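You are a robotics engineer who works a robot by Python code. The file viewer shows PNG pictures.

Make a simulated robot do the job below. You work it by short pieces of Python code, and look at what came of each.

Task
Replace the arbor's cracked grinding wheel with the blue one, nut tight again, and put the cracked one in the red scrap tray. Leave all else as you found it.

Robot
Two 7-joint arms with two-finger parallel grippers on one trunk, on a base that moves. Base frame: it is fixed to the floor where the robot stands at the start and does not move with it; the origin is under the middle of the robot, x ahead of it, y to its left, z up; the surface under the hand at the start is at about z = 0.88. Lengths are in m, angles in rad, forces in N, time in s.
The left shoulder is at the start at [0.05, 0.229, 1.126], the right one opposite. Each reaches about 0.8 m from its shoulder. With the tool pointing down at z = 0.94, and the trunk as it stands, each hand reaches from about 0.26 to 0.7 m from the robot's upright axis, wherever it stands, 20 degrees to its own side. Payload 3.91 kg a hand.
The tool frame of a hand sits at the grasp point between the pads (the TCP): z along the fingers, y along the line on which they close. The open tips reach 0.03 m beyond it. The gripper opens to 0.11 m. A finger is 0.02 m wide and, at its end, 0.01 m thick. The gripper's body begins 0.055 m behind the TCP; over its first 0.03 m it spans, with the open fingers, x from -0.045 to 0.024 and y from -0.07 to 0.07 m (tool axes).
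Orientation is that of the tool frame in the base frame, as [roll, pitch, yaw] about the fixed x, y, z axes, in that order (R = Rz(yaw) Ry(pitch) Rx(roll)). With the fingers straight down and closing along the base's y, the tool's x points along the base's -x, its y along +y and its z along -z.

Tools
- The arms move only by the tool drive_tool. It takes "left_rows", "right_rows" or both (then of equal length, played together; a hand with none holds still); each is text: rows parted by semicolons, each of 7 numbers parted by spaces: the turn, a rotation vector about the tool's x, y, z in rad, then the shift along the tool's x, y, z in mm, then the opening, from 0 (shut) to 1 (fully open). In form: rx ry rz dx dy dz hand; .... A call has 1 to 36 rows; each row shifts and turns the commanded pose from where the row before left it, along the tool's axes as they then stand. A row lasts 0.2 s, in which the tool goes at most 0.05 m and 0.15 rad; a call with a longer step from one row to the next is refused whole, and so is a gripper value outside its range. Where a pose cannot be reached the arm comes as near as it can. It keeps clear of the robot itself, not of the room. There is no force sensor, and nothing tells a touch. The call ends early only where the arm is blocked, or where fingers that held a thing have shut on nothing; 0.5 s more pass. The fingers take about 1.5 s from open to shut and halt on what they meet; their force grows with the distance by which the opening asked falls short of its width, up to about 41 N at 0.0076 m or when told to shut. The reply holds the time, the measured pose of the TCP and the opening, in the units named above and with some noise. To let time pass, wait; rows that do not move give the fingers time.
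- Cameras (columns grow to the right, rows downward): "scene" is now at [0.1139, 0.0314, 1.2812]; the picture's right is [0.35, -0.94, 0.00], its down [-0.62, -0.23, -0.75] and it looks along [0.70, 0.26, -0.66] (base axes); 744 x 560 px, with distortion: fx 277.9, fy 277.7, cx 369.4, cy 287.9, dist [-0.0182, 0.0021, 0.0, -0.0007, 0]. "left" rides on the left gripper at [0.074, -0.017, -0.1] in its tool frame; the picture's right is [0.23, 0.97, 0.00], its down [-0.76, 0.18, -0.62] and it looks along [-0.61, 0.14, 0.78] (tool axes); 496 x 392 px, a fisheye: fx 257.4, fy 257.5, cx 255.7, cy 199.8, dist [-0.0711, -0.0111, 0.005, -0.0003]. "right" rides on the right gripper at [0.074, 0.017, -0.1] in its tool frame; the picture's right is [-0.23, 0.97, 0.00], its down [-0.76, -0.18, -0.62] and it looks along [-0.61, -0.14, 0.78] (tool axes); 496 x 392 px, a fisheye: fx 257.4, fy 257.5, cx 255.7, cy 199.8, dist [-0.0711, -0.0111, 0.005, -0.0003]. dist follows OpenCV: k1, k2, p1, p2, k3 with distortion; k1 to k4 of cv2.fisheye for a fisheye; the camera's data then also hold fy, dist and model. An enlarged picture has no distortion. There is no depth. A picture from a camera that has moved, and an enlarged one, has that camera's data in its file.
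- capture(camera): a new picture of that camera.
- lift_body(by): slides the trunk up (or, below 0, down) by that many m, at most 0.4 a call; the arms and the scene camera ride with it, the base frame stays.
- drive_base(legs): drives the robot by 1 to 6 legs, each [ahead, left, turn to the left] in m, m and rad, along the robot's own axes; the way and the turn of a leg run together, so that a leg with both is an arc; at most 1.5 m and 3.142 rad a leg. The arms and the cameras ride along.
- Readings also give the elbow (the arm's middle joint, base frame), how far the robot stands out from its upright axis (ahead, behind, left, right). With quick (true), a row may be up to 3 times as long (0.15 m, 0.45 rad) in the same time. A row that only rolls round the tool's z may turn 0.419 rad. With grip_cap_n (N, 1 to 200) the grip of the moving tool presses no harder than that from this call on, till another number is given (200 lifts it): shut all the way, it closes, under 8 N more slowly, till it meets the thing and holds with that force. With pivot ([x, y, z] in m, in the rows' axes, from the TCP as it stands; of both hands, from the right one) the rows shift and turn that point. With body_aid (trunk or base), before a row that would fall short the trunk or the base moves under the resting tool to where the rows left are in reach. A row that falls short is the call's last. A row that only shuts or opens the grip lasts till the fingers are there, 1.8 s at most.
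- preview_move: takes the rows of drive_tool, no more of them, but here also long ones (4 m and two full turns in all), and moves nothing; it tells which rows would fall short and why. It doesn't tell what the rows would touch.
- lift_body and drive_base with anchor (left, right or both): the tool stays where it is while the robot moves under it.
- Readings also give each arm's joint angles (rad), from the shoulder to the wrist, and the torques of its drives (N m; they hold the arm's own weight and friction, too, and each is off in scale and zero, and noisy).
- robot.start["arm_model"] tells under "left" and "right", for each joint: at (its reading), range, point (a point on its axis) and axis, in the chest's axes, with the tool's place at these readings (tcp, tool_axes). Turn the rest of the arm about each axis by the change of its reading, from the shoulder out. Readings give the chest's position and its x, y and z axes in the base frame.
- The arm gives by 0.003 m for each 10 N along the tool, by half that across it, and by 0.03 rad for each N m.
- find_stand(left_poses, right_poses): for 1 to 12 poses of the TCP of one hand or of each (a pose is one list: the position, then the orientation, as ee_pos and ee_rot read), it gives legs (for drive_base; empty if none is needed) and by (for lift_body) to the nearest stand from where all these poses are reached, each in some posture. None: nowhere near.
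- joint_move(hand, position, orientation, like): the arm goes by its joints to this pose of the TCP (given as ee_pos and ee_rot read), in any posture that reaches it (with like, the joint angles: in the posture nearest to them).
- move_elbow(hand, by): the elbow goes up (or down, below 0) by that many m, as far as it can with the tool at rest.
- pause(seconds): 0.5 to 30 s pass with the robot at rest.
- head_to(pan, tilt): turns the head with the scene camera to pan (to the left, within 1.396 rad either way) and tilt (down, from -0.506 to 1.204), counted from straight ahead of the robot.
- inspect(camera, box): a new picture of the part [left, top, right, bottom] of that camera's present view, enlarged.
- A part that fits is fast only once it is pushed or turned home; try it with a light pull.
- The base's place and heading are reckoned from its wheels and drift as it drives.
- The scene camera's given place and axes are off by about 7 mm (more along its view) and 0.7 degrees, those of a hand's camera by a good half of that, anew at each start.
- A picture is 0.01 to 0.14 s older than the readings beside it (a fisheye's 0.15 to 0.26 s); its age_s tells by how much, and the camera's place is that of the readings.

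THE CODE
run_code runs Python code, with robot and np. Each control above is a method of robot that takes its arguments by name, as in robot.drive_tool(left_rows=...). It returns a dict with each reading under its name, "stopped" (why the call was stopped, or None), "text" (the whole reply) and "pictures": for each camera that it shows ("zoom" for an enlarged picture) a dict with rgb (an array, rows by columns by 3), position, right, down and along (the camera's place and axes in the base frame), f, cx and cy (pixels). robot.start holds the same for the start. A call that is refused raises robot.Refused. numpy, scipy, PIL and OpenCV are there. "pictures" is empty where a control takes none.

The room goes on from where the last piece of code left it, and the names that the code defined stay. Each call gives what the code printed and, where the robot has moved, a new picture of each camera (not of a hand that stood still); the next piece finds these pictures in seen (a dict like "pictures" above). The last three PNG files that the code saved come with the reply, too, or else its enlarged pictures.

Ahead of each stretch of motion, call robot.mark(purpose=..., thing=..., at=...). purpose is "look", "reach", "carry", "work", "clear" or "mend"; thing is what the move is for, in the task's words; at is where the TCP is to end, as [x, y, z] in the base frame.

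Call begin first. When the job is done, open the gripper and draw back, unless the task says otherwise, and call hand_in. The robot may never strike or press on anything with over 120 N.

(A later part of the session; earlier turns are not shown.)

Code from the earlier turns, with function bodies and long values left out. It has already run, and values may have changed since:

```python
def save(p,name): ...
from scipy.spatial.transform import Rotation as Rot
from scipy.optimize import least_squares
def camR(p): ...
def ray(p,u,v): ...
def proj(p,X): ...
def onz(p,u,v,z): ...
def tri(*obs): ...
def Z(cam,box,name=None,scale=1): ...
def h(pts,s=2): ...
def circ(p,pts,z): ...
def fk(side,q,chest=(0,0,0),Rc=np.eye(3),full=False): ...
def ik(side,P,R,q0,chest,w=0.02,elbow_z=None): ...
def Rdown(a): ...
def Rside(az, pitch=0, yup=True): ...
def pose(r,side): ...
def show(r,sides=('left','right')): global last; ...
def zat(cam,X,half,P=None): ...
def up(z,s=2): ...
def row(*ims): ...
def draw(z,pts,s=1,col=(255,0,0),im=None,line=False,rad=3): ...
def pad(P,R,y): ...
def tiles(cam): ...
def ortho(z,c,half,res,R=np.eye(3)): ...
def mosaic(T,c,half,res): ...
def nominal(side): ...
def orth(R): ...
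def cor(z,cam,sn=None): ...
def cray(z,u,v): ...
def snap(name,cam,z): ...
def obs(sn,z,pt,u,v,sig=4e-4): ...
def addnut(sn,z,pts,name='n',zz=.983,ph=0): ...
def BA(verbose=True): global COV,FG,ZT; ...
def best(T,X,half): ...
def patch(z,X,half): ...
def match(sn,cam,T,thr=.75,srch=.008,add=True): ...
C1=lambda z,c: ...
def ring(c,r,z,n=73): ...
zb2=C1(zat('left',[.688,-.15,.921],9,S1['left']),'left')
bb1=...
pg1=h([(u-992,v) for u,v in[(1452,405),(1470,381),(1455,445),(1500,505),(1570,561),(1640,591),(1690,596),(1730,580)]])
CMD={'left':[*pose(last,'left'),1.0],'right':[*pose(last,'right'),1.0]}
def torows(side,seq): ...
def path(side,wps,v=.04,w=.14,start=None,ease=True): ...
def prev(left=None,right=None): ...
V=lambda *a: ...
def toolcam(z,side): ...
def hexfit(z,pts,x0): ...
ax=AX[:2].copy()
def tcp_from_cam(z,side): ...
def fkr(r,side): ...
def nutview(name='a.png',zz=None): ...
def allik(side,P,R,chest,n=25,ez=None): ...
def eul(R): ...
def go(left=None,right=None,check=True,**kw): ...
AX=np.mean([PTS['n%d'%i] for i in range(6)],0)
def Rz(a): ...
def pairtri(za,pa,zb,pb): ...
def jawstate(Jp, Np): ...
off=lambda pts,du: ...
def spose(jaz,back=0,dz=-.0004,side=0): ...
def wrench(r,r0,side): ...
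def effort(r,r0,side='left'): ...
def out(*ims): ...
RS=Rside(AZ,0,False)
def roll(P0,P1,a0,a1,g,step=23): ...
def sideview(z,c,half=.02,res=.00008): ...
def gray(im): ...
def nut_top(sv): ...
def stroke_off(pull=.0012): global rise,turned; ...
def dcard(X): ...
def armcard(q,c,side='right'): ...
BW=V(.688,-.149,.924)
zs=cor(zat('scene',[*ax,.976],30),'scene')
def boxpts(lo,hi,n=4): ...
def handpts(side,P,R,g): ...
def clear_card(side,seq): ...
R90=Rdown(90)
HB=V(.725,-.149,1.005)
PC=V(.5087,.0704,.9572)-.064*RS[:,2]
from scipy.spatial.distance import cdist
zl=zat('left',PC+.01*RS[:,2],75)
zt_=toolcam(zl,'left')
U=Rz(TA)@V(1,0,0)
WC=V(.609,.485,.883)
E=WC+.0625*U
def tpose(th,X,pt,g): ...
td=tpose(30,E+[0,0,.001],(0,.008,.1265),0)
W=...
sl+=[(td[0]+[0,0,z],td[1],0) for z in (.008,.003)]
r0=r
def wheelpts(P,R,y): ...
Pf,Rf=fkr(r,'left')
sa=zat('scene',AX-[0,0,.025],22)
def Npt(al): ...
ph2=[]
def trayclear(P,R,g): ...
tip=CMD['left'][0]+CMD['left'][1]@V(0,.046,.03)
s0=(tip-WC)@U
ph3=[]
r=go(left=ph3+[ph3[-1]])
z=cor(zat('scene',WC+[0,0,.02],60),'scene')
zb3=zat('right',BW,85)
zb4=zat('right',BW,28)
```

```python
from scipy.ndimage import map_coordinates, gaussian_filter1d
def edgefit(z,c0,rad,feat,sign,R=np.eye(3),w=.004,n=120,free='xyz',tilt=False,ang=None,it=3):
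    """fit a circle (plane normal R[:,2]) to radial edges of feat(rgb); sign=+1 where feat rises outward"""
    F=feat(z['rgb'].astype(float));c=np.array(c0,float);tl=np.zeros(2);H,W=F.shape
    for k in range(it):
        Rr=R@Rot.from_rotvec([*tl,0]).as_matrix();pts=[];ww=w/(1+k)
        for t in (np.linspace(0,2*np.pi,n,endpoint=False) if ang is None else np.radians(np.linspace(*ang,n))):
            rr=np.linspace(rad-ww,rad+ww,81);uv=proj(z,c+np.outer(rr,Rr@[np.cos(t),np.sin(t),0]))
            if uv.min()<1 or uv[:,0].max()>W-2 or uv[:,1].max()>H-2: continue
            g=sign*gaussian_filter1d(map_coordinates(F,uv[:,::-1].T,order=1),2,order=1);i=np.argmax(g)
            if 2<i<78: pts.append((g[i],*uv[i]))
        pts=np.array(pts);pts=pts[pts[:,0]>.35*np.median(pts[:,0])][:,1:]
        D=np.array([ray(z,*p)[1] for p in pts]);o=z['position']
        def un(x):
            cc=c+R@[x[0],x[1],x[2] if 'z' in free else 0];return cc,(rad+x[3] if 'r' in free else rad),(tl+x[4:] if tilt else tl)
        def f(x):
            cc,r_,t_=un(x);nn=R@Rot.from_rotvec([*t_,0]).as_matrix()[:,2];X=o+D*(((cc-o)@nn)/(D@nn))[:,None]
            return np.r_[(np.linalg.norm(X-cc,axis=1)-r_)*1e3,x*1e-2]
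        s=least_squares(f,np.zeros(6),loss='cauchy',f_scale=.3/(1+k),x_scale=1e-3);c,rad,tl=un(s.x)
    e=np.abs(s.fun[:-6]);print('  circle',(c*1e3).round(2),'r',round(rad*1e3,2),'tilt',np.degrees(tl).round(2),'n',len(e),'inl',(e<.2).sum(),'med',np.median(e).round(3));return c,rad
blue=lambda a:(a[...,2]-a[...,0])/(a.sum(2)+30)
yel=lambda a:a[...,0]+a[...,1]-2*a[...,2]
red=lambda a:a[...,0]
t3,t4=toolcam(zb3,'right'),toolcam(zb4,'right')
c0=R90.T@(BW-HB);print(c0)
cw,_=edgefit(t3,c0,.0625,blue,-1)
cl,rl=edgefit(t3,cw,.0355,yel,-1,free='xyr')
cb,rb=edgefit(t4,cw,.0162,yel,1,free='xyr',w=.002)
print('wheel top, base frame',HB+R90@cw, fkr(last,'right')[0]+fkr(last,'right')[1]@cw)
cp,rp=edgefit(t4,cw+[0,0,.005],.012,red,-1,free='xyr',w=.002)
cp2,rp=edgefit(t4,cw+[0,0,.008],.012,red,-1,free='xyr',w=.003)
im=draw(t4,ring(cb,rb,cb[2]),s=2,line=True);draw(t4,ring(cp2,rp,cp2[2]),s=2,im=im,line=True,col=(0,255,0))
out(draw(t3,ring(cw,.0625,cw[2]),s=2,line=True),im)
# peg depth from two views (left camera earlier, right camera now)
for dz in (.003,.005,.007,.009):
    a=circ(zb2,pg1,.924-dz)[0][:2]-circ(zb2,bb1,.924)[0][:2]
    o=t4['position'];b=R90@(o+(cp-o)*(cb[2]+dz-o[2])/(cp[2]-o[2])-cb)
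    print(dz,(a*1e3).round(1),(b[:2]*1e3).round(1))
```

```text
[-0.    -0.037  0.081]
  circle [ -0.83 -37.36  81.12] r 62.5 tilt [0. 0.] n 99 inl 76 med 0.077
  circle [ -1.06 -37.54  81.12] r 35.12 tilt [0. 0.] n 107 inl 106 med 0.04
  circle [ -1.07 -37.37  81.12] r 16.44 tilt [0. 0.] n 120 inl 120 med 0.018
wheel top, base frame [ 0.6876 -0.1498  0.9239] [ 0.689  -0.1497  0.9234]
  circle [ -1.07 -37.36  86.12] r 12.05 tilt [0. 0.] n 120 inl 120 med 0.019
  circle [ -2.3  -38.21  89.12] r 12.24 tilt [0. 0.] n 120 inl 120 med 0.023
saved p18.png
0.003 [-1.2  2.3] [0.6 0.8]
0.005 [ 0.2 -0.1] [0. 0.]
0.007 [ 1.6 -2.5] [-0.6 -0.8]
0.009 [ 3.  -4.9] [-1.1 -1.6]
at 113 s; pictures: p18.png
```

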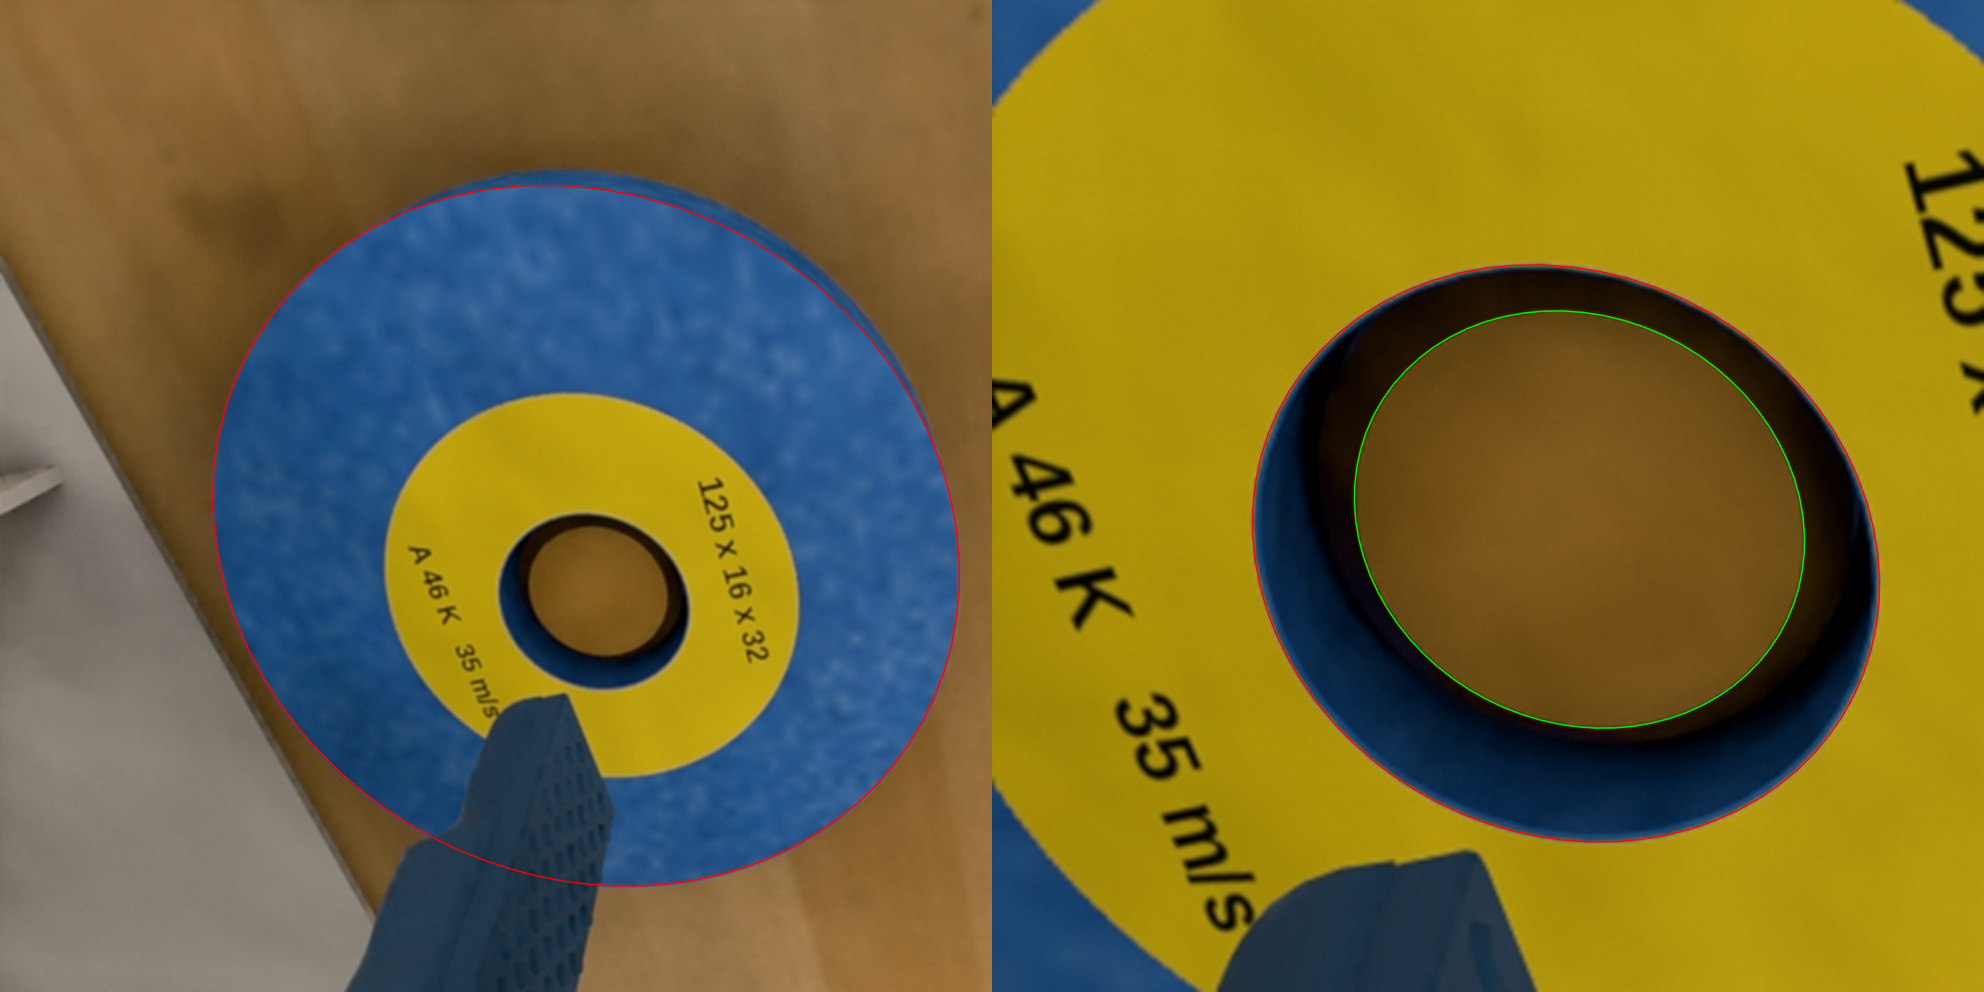

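```python
PB=HB+R90@V(-.00107,.0002,.0559);print(PB)
robot.mark(purpose='reach',thing='blue wheel',at=PB.tolist())
r=robot.move_elbow(hand='right',by=.05);show(r,('right',));print(armcard(r['right_joint angles'],np.array(r['chest position'])),(fkr(r,'right')[0]-HB)*1e3)
r=go(right=path('right',[(PB+[0,0,.009],R90,.52)],v=.025))
print(armcard(r['right_joint angles'],np.array(r['chest position'])))
r=robot.pause(seconds=.5);show(r,())
t4=toolcam(zat('right',BW,45),'right');t3=toolcam(zat('right',BW,110),'right')
cw,_=edgefit(t3,[0,-.0376,.0342],.03512,yel,-1,ang=(-150,45))
cb,rb=edgefit(t4,cw,.01644,yel,1,free='xyz',w=.002,ang=(-170,40))
out(draw(t3,ring(cw,.0625,cw[2]),line=True),draw(t4,ring(cb,rb,cb[2]),line=True))
```

```text
[ 0.7252 -0.1501  0.9491]
t 114.1 stopped None chest [0.1193, 0.0496, 1.2353] base [0.117, 0.0504, 0.004]
right [0.7257, -0.1479, 1.0047] [3.139, -0.001, 1.575] gap 0.0584 elbow [0.4631, -0.2477, 1.3086]
   q [1.855, 0.265, -2.44, 0.969, -0.833, 1.143, -1.161] tau [16.77, -0.28, 3.63, -4.11, -0.06, 0.0, -0.05]
(np.float64(0.185), np.float64(0.114)) [ 1.1798  0.8004 -0.9117]
t 115.2 stopped None chest [0.1199, 0.0495, 1.237] base [0.117, 0.0504, 0.004]
right [0.7263, -0.1482, 0.9573] [3.139, -0.001, 1.575] gap 0.0584 elbow [0.4688, -0.2513, 1.2687]
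   q [1.716, 0.281, -2.33, 0.915, -0.97, 1.121, -1.134] tau [16.09, -0.2, 3.43, -3.66, -0.11, -0.1, 0.02]
   right err mm [ 1.1  1.9 -0.8] deg [ 0.06 -0.15  0.24] gap 0.0584 tau 
   right fk-cmd [ 2.4  2.5 -0.5]
(np.float64(0.149), np.float64(0.077))
t 115.7 stopped None chest [0.1199, 0.0494, 1.237] base [0.117, 0.0504, 0.004]
  circle [ -1.22 -38.15  34.05] r 35.12 tilt [0. 0.] n 99 inl 99 med 0.037
  circle [ -1.16 -38.04  34.08] r 16.44 tilt [0. 0.] n 88 inl 87 med 0.016
saved p19.png
at 116 s; pictures: scene, right, p19.png
```

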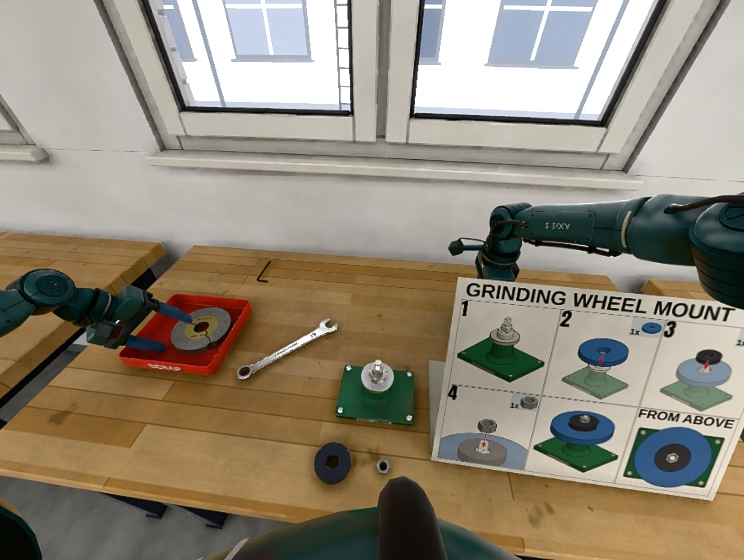

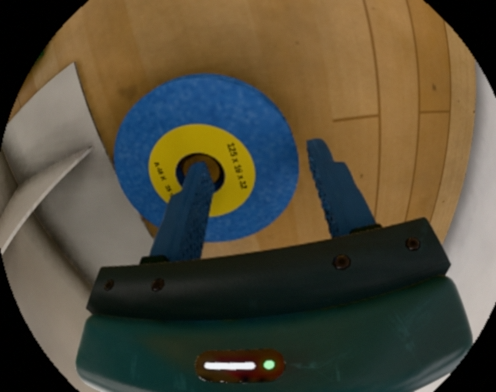

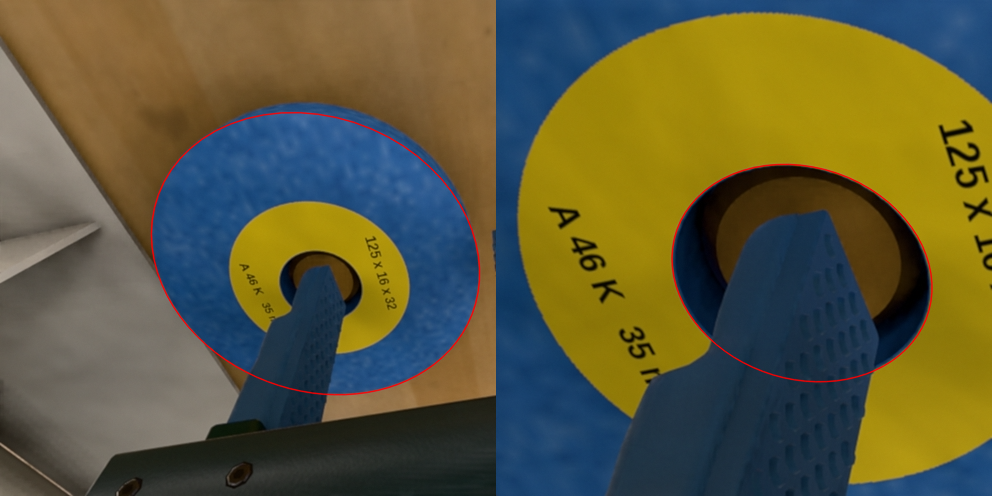

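```python
PB=CMD['right'][0]+R90@V(-.0012,-.0005,.0091)
r=go(right=[(PB+[0,0,.005],R90,.52),(PB+[0,0,.001],R90,.52),(PB,R90,.52),(PB,R90,.52),(PB,R90,0)]);r0=r
def bluein(c0=(0,-.0376,.025)):
    X=CMD['right'][0]+CMD['right'][1]@np.array(c0)
    t=toolcam(zat('right',X,72),'right');c,_=edgefit(t,c0,.03512,yel,-1,ang=(-150,45),tilt=True);return t,c
ta,ca=bluein()
assert .046<r['right_finger_gap']<.052
robot.mark(purpose='carry',thing='blue wheel',at=[ax[0]+.0376,ax[1],1.05])
r=go(right=[(PB+[0,0,z],R90,0) for z in (.003,.007,.008,.008,.008)]);wrench(r,r0,'right')
tb,cb=bluein()
out(draw(ta,ring(ca,.03512,ca[2]),line=True),draw(tb,ring(ca,.03512,ca[2]),line=True))
```

```text
t 117.6 stopped None chest [0.1195, 0.0495, 1.2375] base [0.117, 0.0504, 0.004]
right [0.7234, -0.1499, 0.9499] [3.138, -0.004, 1.573] gap 0.0494 elbow [0.4691, -0.2596, 1.2552]
   q [1.667, 0.314, -2.232, 0.92, -1.08, 1.141, -1.103] tau [14.53, -0.55, 2.93, -2.19, -0.15, -0.39, 0.08]
   right err mm [-1.3  1.4  0.9] deg [ 0.23 -0.21  0.13] gap 0.0494 tau 
   right fk-cmd [1.  1.8 0.2]
  circle [ -0.32 -38.2   26.42] r 35.12 tilt [ 0.44 -0.42] n 106 inl 106 med 0.028
t 119.7 stopped None chest [0.1195, 0.0491, 1.2358] base [0.117, 0.0504, 0.004]
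right [0.7248, -0.1504, 0.9543] [3.141, -0.002, 1.575] gap 0.0494 elbow [0.4668, -0.268, 1.249]
   q [1.66, 0.337, -2.168, 0.934, -1.138, 1.176, -1.087] tau [19.27, -0.17, 4.25, -3.14, -0.04, 0.14, 0.04]
   right err mm [ 0.1  0.9 -2.7] deg [ 0.11 -0.03  0.24] gap 0.0494 tau 
   right fk-cmd [ 0.2  1.1 -2.7]
   exerted F [-0.9 -1.1  9.2] M [0.07 0.37 0.04]
  circle [ -0.27 -38.18  26.32] r 35.12 tilt [ 0.39 -0.42] n 106 inl 106 med 0.007
saved p20.png
at 120 s; pictures: scene, right, p20.png
```

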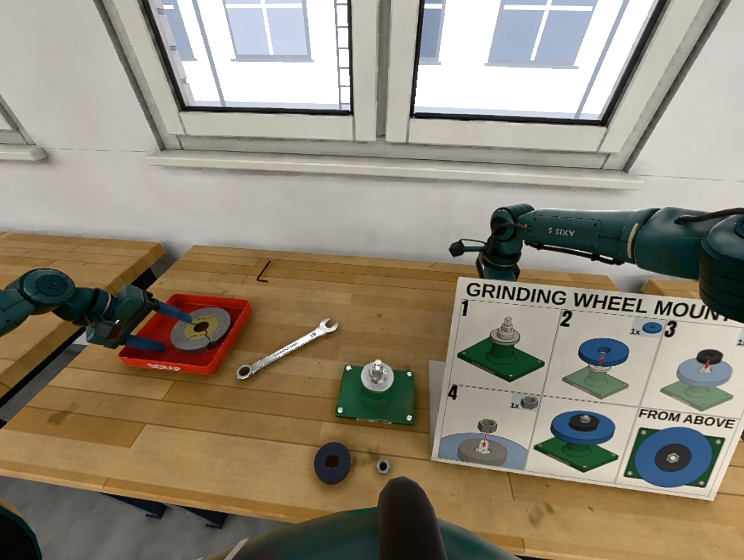

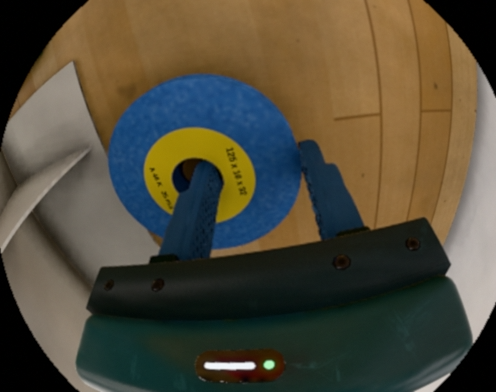

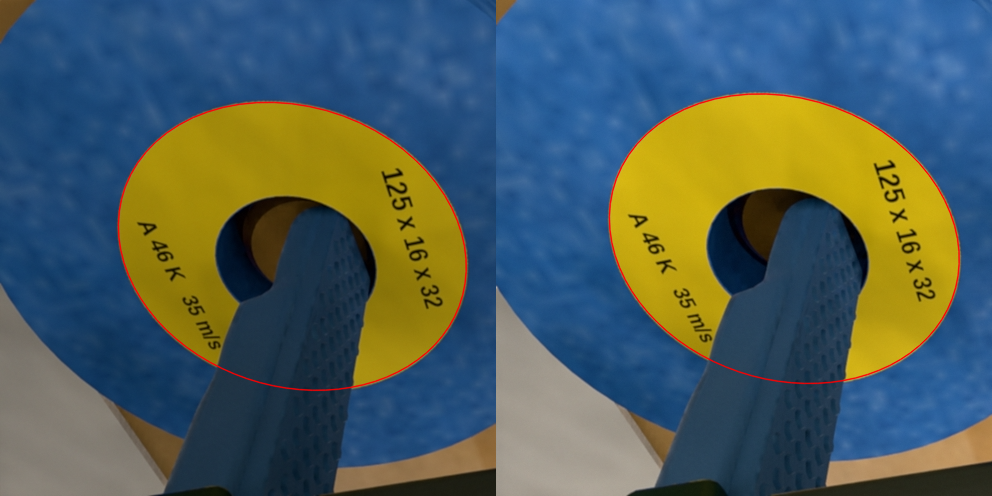

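```python
HO=V(.5087+.0382,.0704,1.048);WM=V(.5087,.0704,1.012)
s_=[(PB+[0,0,.016],R90,0),(PB+[0,0,.03],R90,0)]
sr=s_+path('right',[(V(.722,-.10,1.015),R90,0),(V(.70,.01,1.05),R90,0),(V(.64,.065,1.056),R90,0),(HO,R90,0)],v=.025,start=s_[-1])
P0,R0_,g0=CMD['left']
sl=path('left',[(P0+[-.005,.005,.065],R0_,g0),(V(.52,.40,1.04),Rside(-55,28,False),.5),(WM-.16*RS[:,2],Rside(-64,3,False),.4),(WM-.102*RS[:,2],RS,.36)],v=.037)
print(len(sr),len(sl),clear_card('right',sr),min(dcard(p[0]+V(-.0382+.0625*np.cos(t),.0625*np.sin(t),-.03)) for p in sr for t in np.linspace(0,6.3,20)))
n=max(len(sr),len(sl))
r=go(left=sl+[sl[-1]]*(n+2-len(sl)),right=sr)
tb,cb=bluein()
zl=zat('left',WM-.055*RS[:,2],75)
zt_=toolcam(zl,'left');im=up(zt_,1).copy()
for yy in(-.008,.008): draw(zt_,[[.0625*np.sin(t),yy,.102-.0625*np.cos(t)] for t in np.linspace(-1.3,1.8,40)],im=im,line=True)
zs=cor(zat('scene',WM-.04*RS[:,2],50),'scene')
out(tb,im,draw(zs,ring(WM,.0625,1.02),line=True))
Pr,Rr=fkr(r,'right');Pl,Rl=fkr(r,'left');W=Pr+Rr@(cb+[0,0,.008]);print('wheel mid',W,'in left tool',Rl.T@(W-Pl))
```

```text
18 15 0.057 0.04266344625034707
Traceback (most recent call last):
  File "code58", line 9, in <module>
    r=go(left=sl+[sl[-1]]*(n+2-len(sl)),right=sr)
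  File "code26", line 9, in go
    if 'every row is in reach' not in t: raise RuntimeError(t)
                                         ^^^^^^^^^^^^^^^^^^^^^
RuntimeError: left hand would fall short: row 10, 11, 12, 13, 14, 15 (row 10: joint 3, 5 at its end (1 is at the shoulder); short by 0.003 m and 0.017 rad; another posture of the arm reaches the last pose; with body_aid the robot looks for a place from which the rows are in reach)
at 120 s; pictures: scene
```

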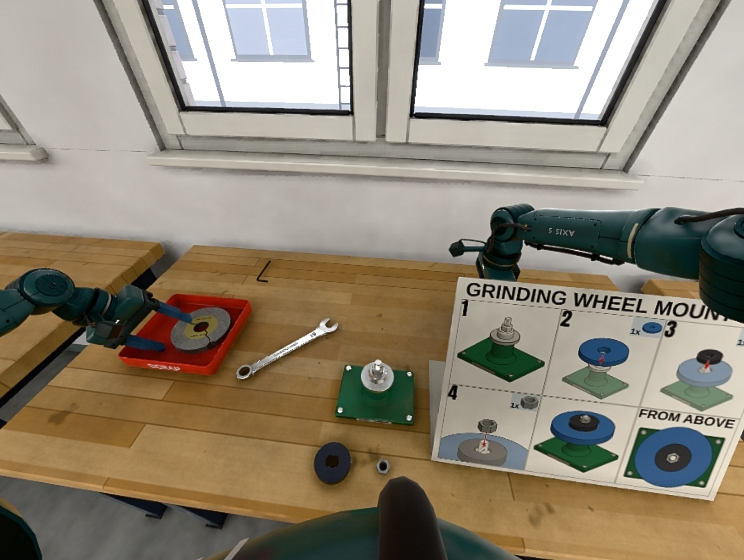

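```python
c1=[(P0+[-.003,.003,.045],Rside(-48,45,False),.6),(V(.555,.47,1.0),Rside(-56,20,False),.5),(V(.52,.37,1.005),Rside(-62,5,False),.42),(WM-.16*RS[:,2]+[.02,0,0],RS,.38),(WM-.102*RS[:,2],RS,.36)]
c2=[(P0+[-.003,.003,.045],Rside(-48,45,False),.6),(V(.56,.44,1.0),Rside(-58,22,False),.5),(V(.52,.30,1.005),Rside(-65,7,False),.42),(WM-.102*RS[:,2],RS,.36)]
for c in (c1,c2):
    s=path('left',c,v=.04);prev(left=s);print([trayclear(*p) for p in s[:8]])
```

```text
15 rows: every row is in reach
[(np.float64(0.9014), np.float64(0.028), np.float64(0.961)), (np.float64(0.926), np.float64(0.041), np.float64(0.975)), (np.float64(0.936), np.float64(0.047), np.float64(0.974)), (np.float64(0.9435), np.float64(0.052), np.float64(0.97)), (np.float64(0.9501), np.float64(0.054), np.float64(0.965)), (np.float64(0.9565), np.float64(0.055), np.float64(0.959)), (np.float64(0.9612), np.float64(0.053), np.float64(0.954)), (np.float64(0.9642), np.float64(0.052), np.float64(0.95))]
14 rows: every row is in reach
[(np.float64(0.9013), np.float64(0.028), np.float64(0.96)), (np.float64(0.9259), np.float64(0.041), np.float64(0.975)), (np.float64(0.9362), np.float64(0.048), np.float64(0.975)), (np.float64(0.9441), np.float64(0.053), np.float64(0.972)), (np.float64(0.9507), np.float64(0.057), np.float64(0.967)), (np.float64(0.9559), np.float64(0.058), np.float64(0.962)), (np.float64(0.9596), np.float64(0.055), np.float64(0.958)), (np.float64(0.9624), np.float64(0.058), np.float64(0.955))]
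at 120 s; pictures: scene
```

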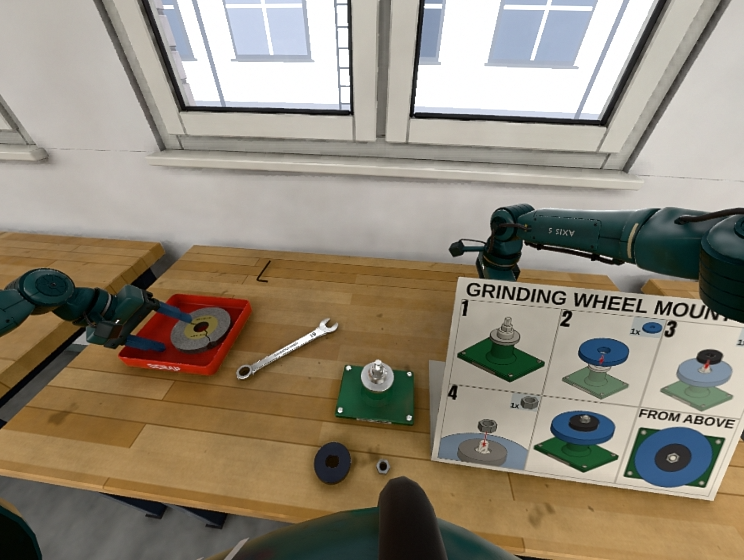

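```python
sl=path('left',c1,v=.04);n=max(len(sr),len(sl))
r=go(left=sl+[sl[-1]]*(n+2-len(sl)),right=sr)
tb,cb=bluein()
zl=zat('left',WM-.055*RS[:,2],75)
zt_=toolcam(zl,'left');im=up(zt_,1).copy()
for yy in(-.008,.008): draw(zt_,[[.0625*np.sin(t),yy,.102-.0625*np.cos(t)] for t in np.linspace(-1.3,1.8,40)],im=im,line=True)
zs=cor(zat('scene',WM-.04*RS[:,2],50),'scene')
out(tb,im,draw(zs,ring(WM,.0625,1.02),line=True))
Pr,Rr=fkr(r,'right');Pl,Rl=fkr(r,'left');W=Pr+Rr@(cb+[0,0,.008]);print('wheel mid',W,'in left tool',Rl.T@(W-Pl))
```

```text
t 124.3 stopped None chest [0.1187, 0.0483, 1.2347] base [0.117, 0.0504, 0.004]
left [0.4662, 0.161, 1.0121] [-1.574, 0.001, -2.7] gap 0.0403 elbow [0.1352, 0.499, 1.0185]
   q [-0.244, 0.812, -0.302, 2.189, 2.161, -0.504, 0.061] tau [4.11, 4.41, 3.12, 3.59, 0.74, -0.03, -0.02]
right [0.5459, 0.0706, 1.045] [-3.14, -0.004, 1.57] gap 0.0494 elbow [0.4546, -0.1907, 1.3599]
   q [2.011, 0.086, -2.096, 1.607, -1.098, 1.117, -0.279] tau [14.23, 1.13, 5.69, -3.42, 0.06, -0.05, -0.01]
   left err mm [ 0.6 -1.8  0.1] deg [0.19 0.03 0.3 ] gap 0.0403 tau 
   right err mm [-1.   0.2 -3. ] deg [ 0.23  0.09 -0.05] gap 0.0494 tau 
   left fk-cmd [-0.3 -2.7 -0.9]
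   right fk-cmd [-0.7 -1.  -3.2]
  circle [ -0.34 -38.31  26.55] r 35.12 tilt [ 0.48 -0.47] n 106 inl 106 med 0.026
saved p21.png
wheel mid [0.5079 0.0691 1.0103] in left tool [0.0004 0.0007 0.1006]
at 124 s; pictures: scene, right, left, p21.png
```

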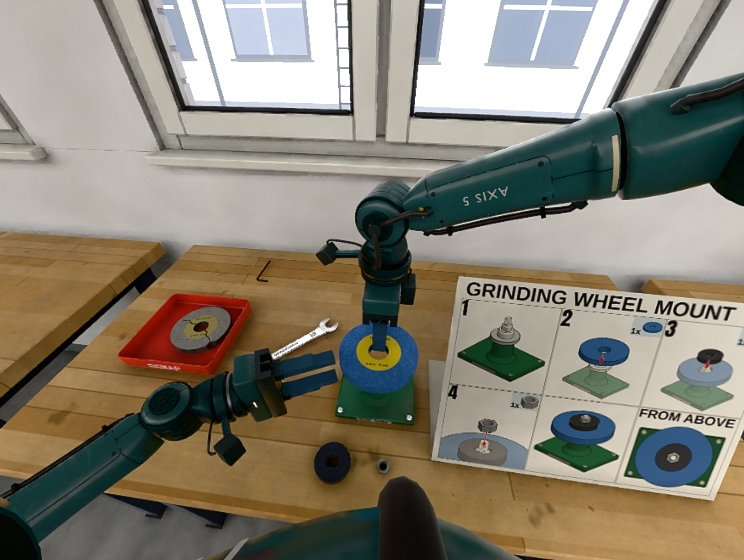

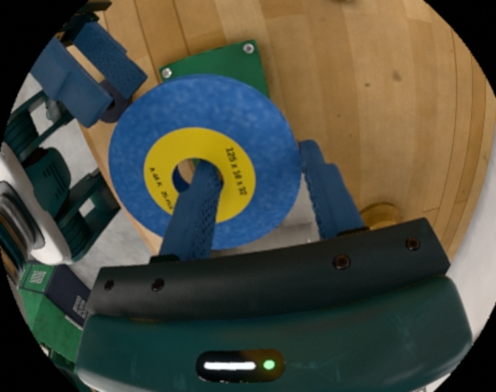

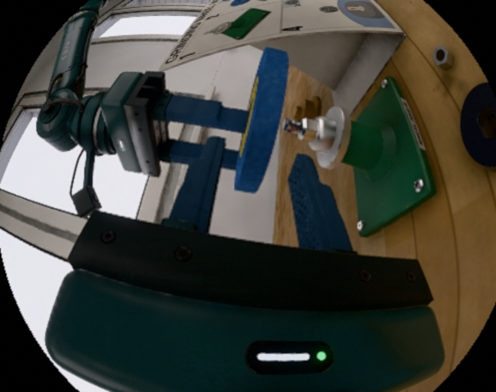

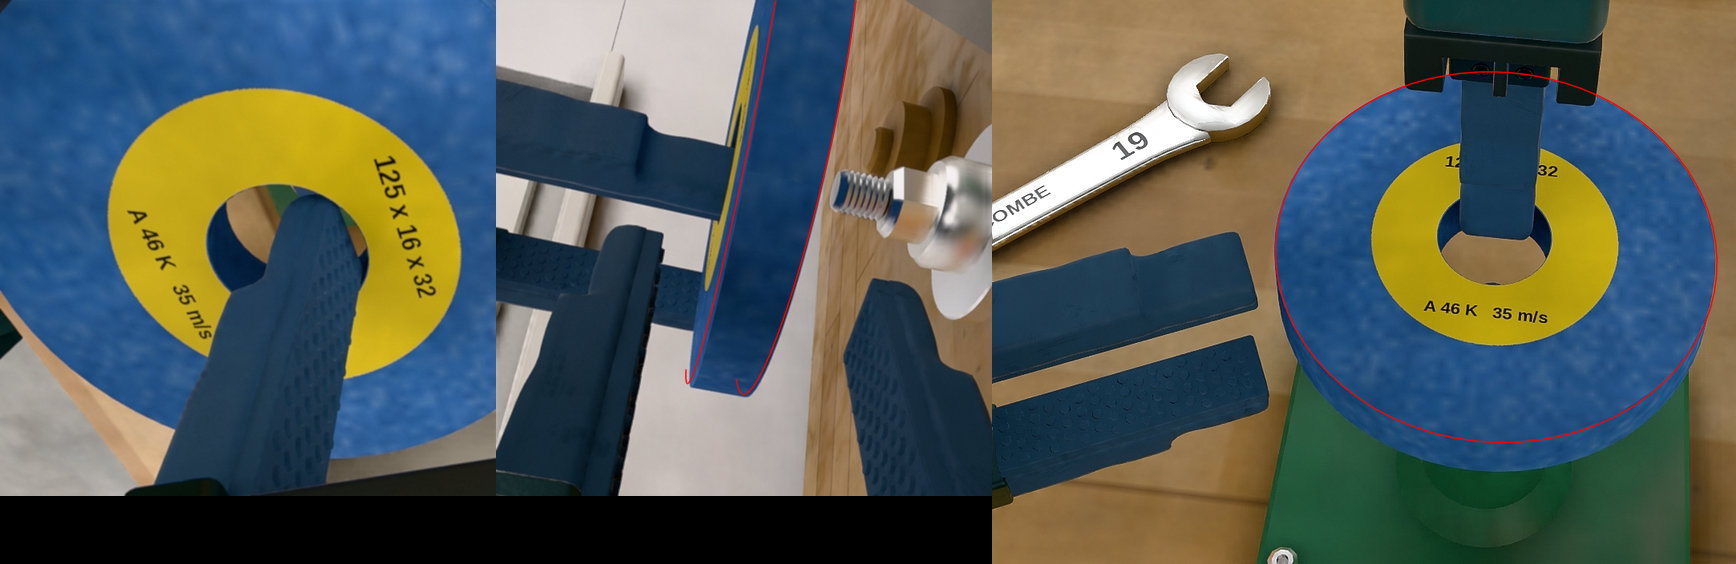

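```python
PH=CMD['left'][0]+RS@V(.0004,.0006,.036)
robot.mark(purpose='reach',thing='blue wheel',at=PH.tolist())
r=go(left=path('left',[(PH,RS,.26)],v=.02)+[(PH,RS,0)])
assert .0145<r['left_finger_gap']<.017 and not r['stopped']
robot.mark(purpose='clear',thing='blue wheel',at=(HO+[0,0,.03]).tolist())
r=go(right=[(HO,R90,.53)],quiet=True)
HO2=HO+[-.012,0,.04]
r=go(right=[(HO+[0,0,.008],R90,.53),(HO+[-.003,0,.026],R90,.53),(HO2,R90,.55),(HO2,R90,.55),(HO2,R90,.55),(HO2,R90,.55)],quiet=True)
def bluenow(ztop,ang=(-230,80)):
    zs=cor(zat('scene',[*ax,ztop],30),'scene');zr=cor(zat('right',[*ax,ztop],56),'right')
    cs,_=edgefit(zs,[*ax,ztop],.03512,yel,-1,tilt=False,ang=ang);cr,_=edgefit(zr,[*ax,ztop],.03512,yel,-1,ang=ang)
    X=tri((zs,*proj(zs,cs)[0]),(zr,*proj(zr,cr)[0]));print('wheel top centre',X)
    return zs,zr,X[0]
zs,zr,X=bluenow(1.018)
out(draw(zs,ring(X,.03512,X[2]),line=True),draw(zr,ring(X,.03512,X[2]),line=True),sideview(cor(zat('left',[*ax,.99],70),'left'),[*ax,.99],.04,.00016))
```

```text
t 125.8 stopped None chest [0.1188, 0.0483, 1.2347] base [0.117, 0.0504, 0.004]
left [0.4799, 0.1277, 1.0114] [-1.568, -0.001, -2.705] gap 0.016 elbow [0.1657, 0.4886, 1.0045]
   q [-0.089, 0.771, -0.468, 2.157, 2.047, -0.426, 0.159] tau [4.64, 4.17, 2.9, 3.05, 0.33, -0.03, -0.07]
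   left err mm [-0.5 -2.3  0. ] deg [-0.17 -0.02  0.01] gap 0.016 tau 
   left fk-cmd [-0.4 -3.4 -1.2]
t 126.7 stopped None chest [0.1187, 0.0483, 1.2347] base [0.117, 0.0504, 0.004]
   right err mm [-0.7  0.7 -3.2] deg [-0.06 -0.03  0.07] gap 0.0583 tau [12.47, 0.61, 4.73, -3.1, -0.05, -0.06, -0.03]
   right fk-cmd [-1.1 -0.3 -3.3]
t 128.5 stopped None chest [0.1187, 0.0483, 1.2347] base [0.117, 0.0504, 0.004]
   right err mm [-1.   1.2 -1.5] deg [ 0.06 -0.03  0.07] gap 0.0612 tau [12.44, 1.09, 4.76, -3.13, -0.05, -0.08, -0.03]
   right fk-cmd [-1.  -1.4 -2.4]
  circle [ 509.35   71.43 1016.28] r 35.12 tilt [0. 0.] n 104 inl 103 med 0.048
  circle [ 509.84   70.04 1016.79] r 35.12 tilt [0. 0.] n 108 inl 106 med 0.033
wheel top centre (array([0.5095, 0.0708, 1.0167]), array([0.0008, 0.0008]))
saved p22.png
at 129 s; pictures: scene, right, left, p22.png
```

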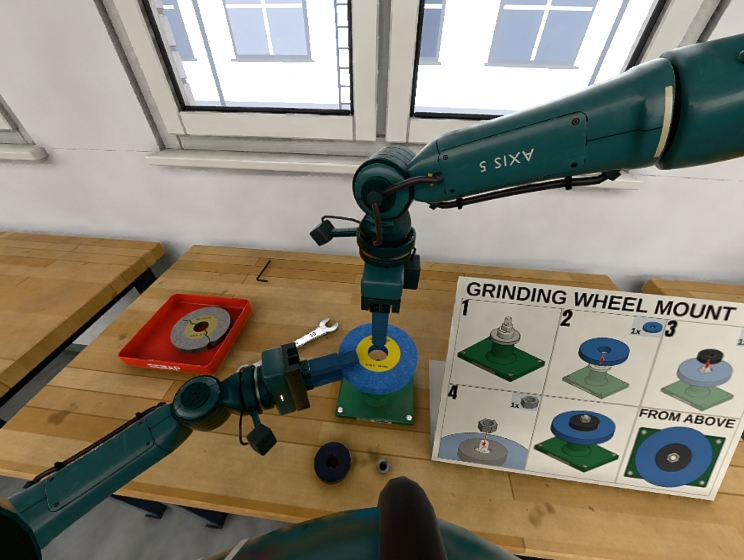

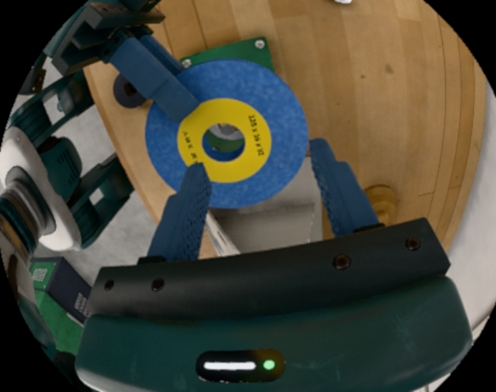

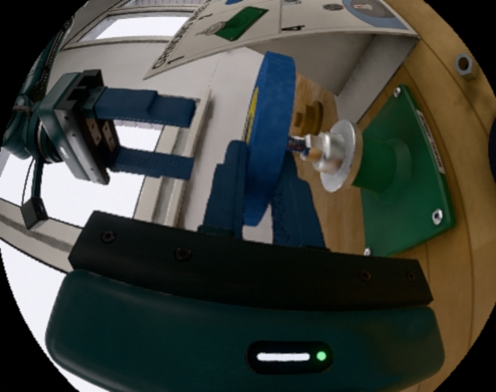

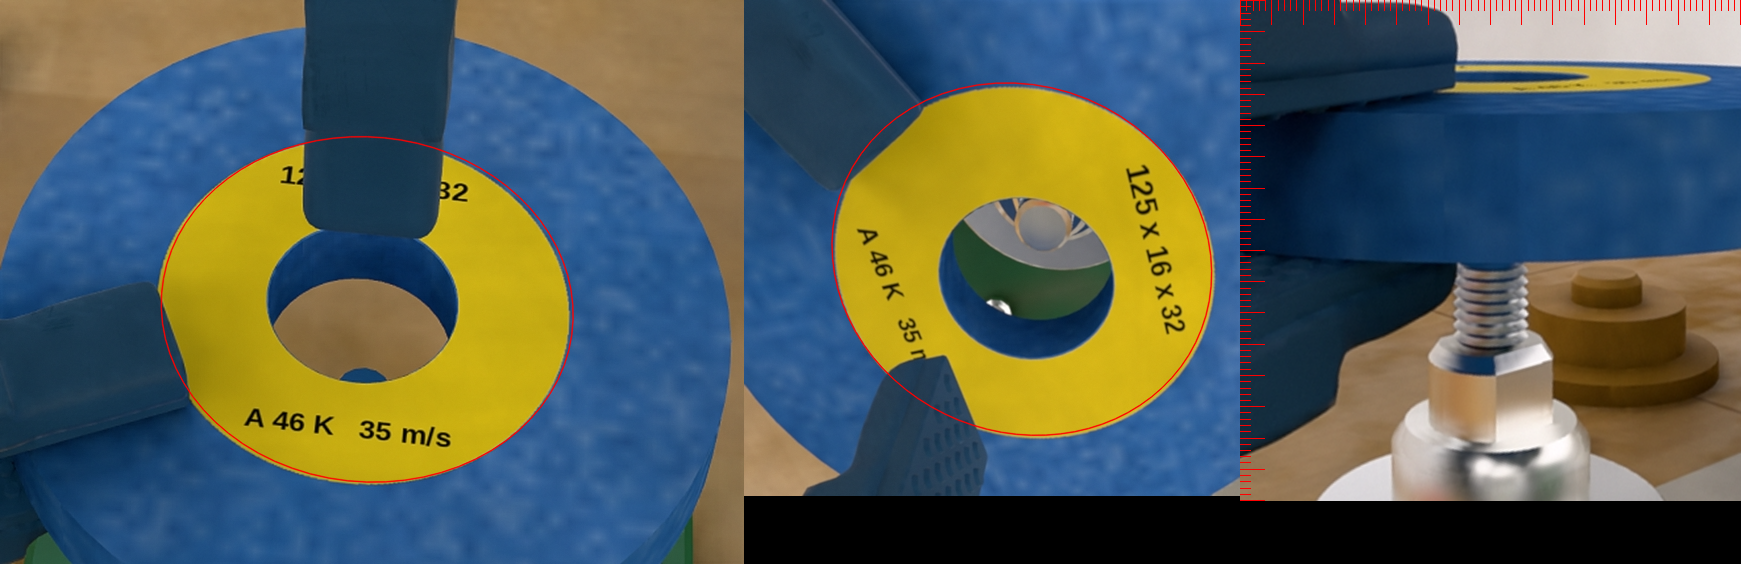

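```python
robot.mark(purpose='carry',thing='blue wheel',at=[*PH[:2],.957])
P2=PH+[-.0004,0,-.034]
sl=path('left',[(P2,RS,0)],v=.014)
r=go(left=sl+[sl[-1]]*3);r0=r
zs,zr,X=bluenow(.9825)
s6=cor(zat('scene',[*ax,.986],13),'scene');r6=cor(zat('right',[*ax,.986],24),'right')
cs,_=edgefit(s6,X,.01644,yel,1,free='xyr',w=.002);cr,_=edgefit(r6,X,.01644,yel,1,free='xyr',w=.002)
Xb=tri((s6,*proj(s6,cs)[0]),(r6,*proj(r6,cr)[0]));print(Xb)
out(up(s6,1.5),up(r6,2))
```

```text
t 130.6 stopped None chest [0.1187, 0.0483, 1.2347] base [0.117, 0.0504, 0.004]
left [0.4812, 0.1289, 0.9778] [-1.578, 0.0, -2.704] gap 0.016 elbow [0.1516, 0.4715, 0.9893]
   q [-0.141, 0.695, -0.436, 2.065, 2.075, -0.506, 0.037] tau [7.42, 3.41, 3.61, 5.21, 1.34, 0.07, 0.06]
   left err mm [ 1.2 -1.1  0.4] deg [0.37 0.17 0.07] gap 0.016 tau 
   left fk-cmd [ 0.8 -0.9 -1. ]
  circle [509.77  72.48 982.73] r 35.12 tilt [0. 0.] n 120 inl 119 med 0.058
  circle [509.    70.96 981.2 ] r 35.12 tilt [0. 0.] n 120 inl 119 med 0.033
wheel top centre (array([0.5094, 0.0722, 0.9836]), array([0.0003, 0.0003]))
  circle [509.28  72.47 983.63] r 16.38 tilt [0. 0.] n 120 inl 120 med 0.033
  circle [509.61  71.88 983.63] r 16.22 tilt [0. 0.] n 120 inl 120 med 0.018
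(array([0.5095, 0.0722, 0.9836]), array([0.0003, 0.0003]))
saved p23.png
at 131 s; pictures: scene, left
```

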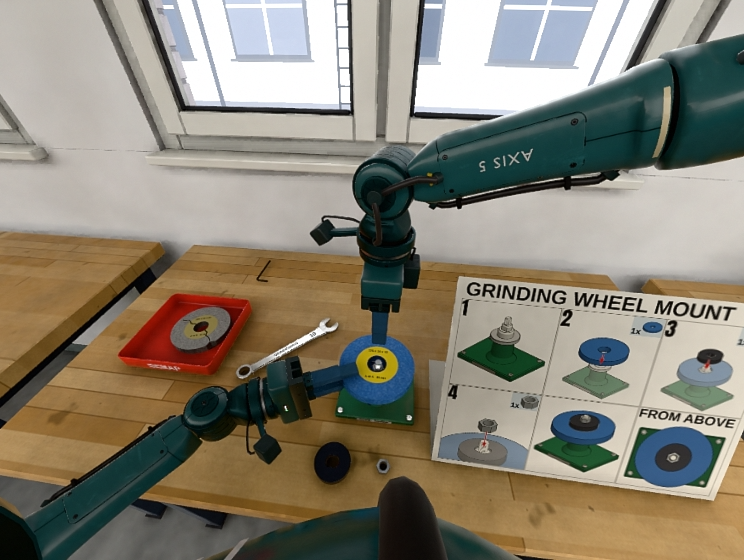

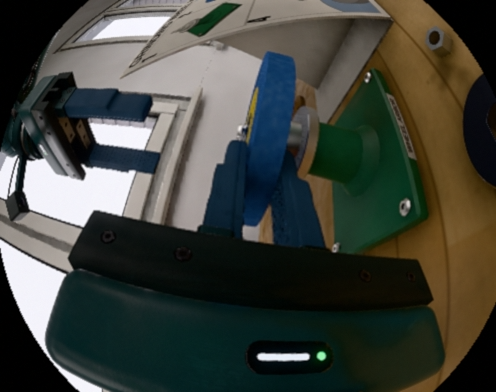

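View /workdir/runs/start0/p23.png

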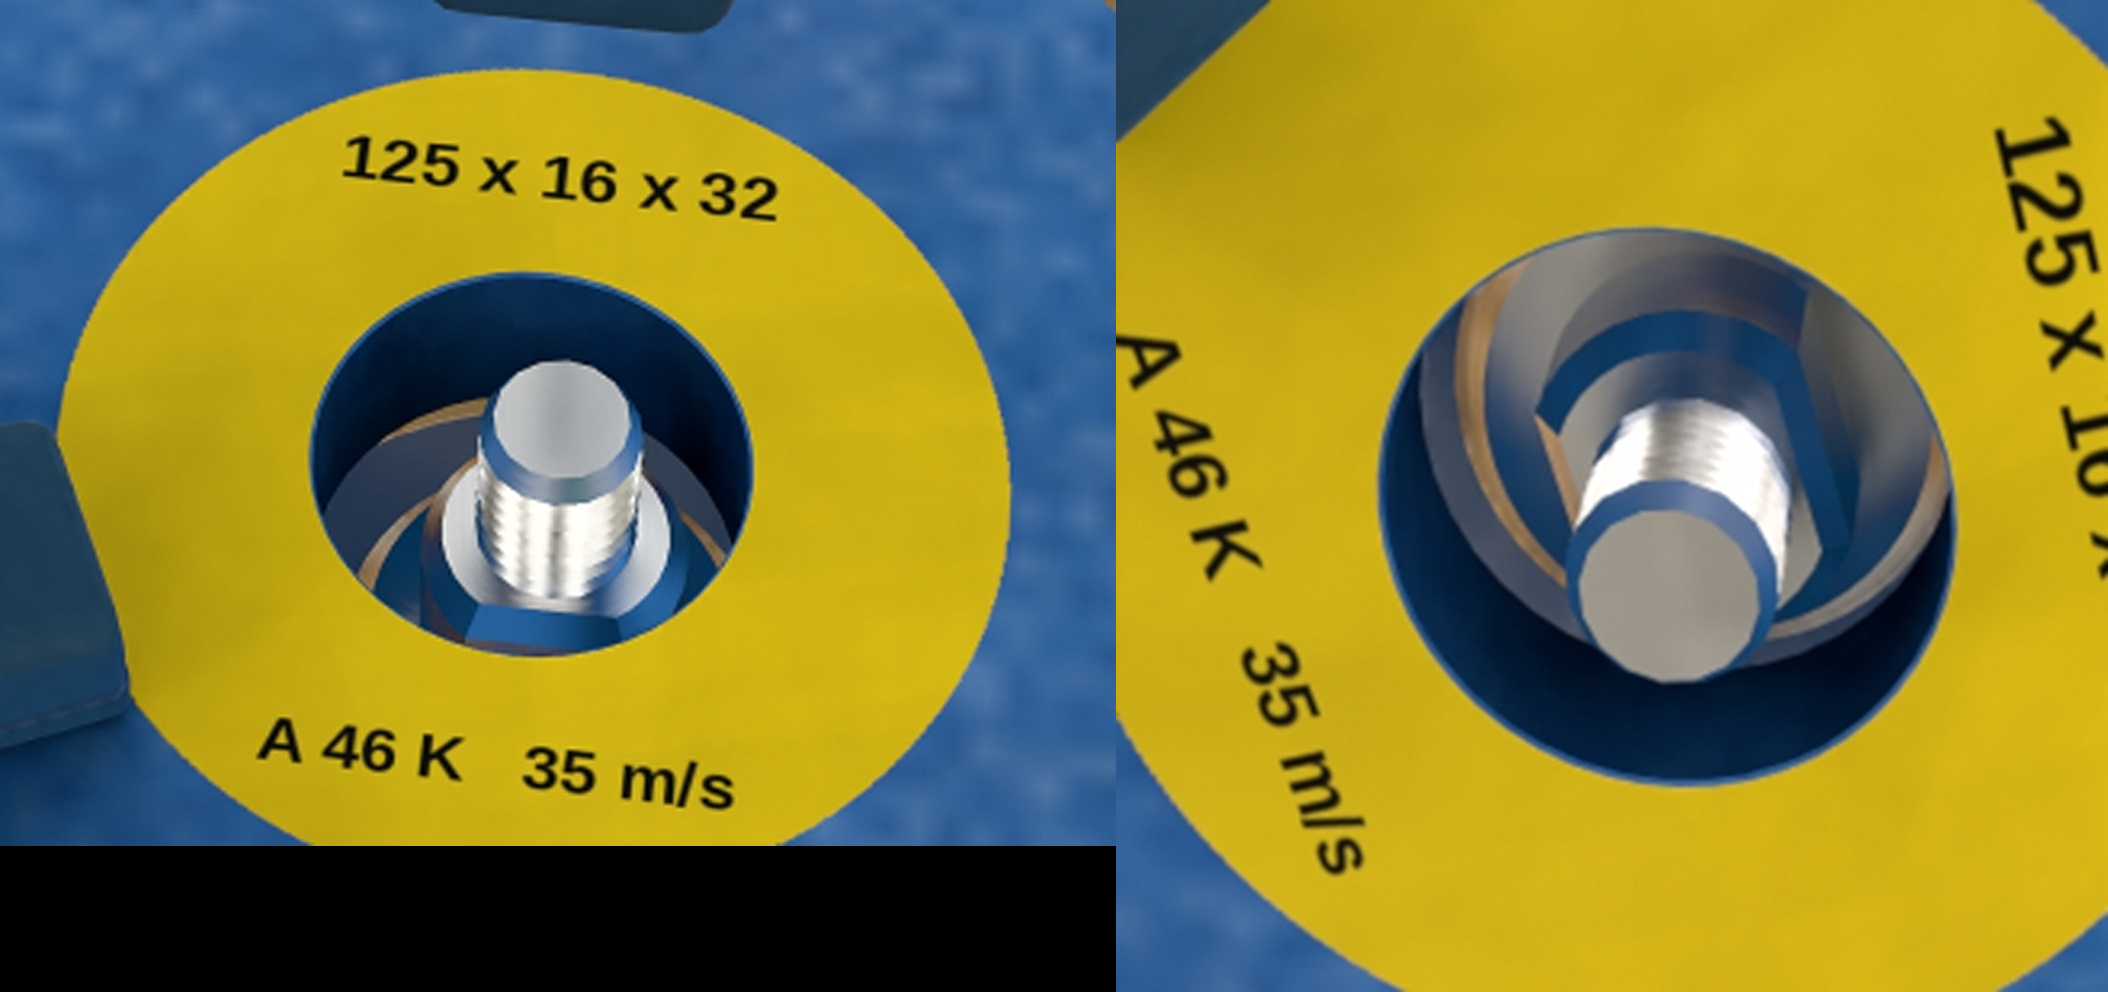

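```python
St=tri((s6,*h([(561,419)],1.5)[0]),(r6,*h([(1669-1116,596)])[0]));print(St)
d=St[0]-Xb[0];print(d*1e3)
assert np.linalg.norm(d[:2])<.003
drop=.0258-d[2];print('to go down',drop)   # seated, the wheel's face is 25.8 mm under the stud's top
P3=P2+[d[0],d[1],0]
r=go(left=[(P3+[0,0,-z],RS,0) for z in (.001,.004,.007,.010,.013,.013)]);wrench(r,r0,'left')
zs,zr,X=bluenow(.9705)
out(zat('scene',[*ax,.975],13),zat('right',[*ax,.975],24),sideview(cor(zat('left',[*ax,.96],70),'left'),[*ax,.96],.04,.00016))
```

```text
(array([0.5094, 0.0701, 0.9893]), array([0.0004, 0.0004]))
[-0.0686 -2.08    5.6807]
to go down 0.02011934187260984
t 132.0 stopped None chest [0.119, 0.0494, 1.2356] base [0.117, 0.0504, 0.004]
left [0.4802, 0.1278, 0.9626] [-1.576, 0.0, -2.7] gap 0.016 elbow [0.15, 0.463, 0.9891]
   q [-0.15, 0.668, -0.449, 2.026, 2.101, -0.515, -0.03] tau [5.6, 2.23, 2.61, 5.55, 1.3, -0.44, 0.02]
   left err mm [ 0.2 -0.2 -1.8] deg [0.27 0.13 0.3 ] gap 0.016 tau 
   left fk-cmd [ 0.2 -1.  -1.6]
   exerted F [-3.7 -0.7 -1.1] M [-0.22 -0.15  0.19]
  circle [509.56  69.96 969.74] r 35.12 tilt [0. 0.] n 120 inl 119 med 0.036
  circle [509.06  68.74 970.02] r 35.12 tilt [0. 0.] n 120 inl 119 med 0.033
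wheel top centre (array([0.5091, 0.0695, 0.9709]), array([0.0005, 0.0005]))
saved p24.png
at 132 s; pictures: scene, left, p24.png
```

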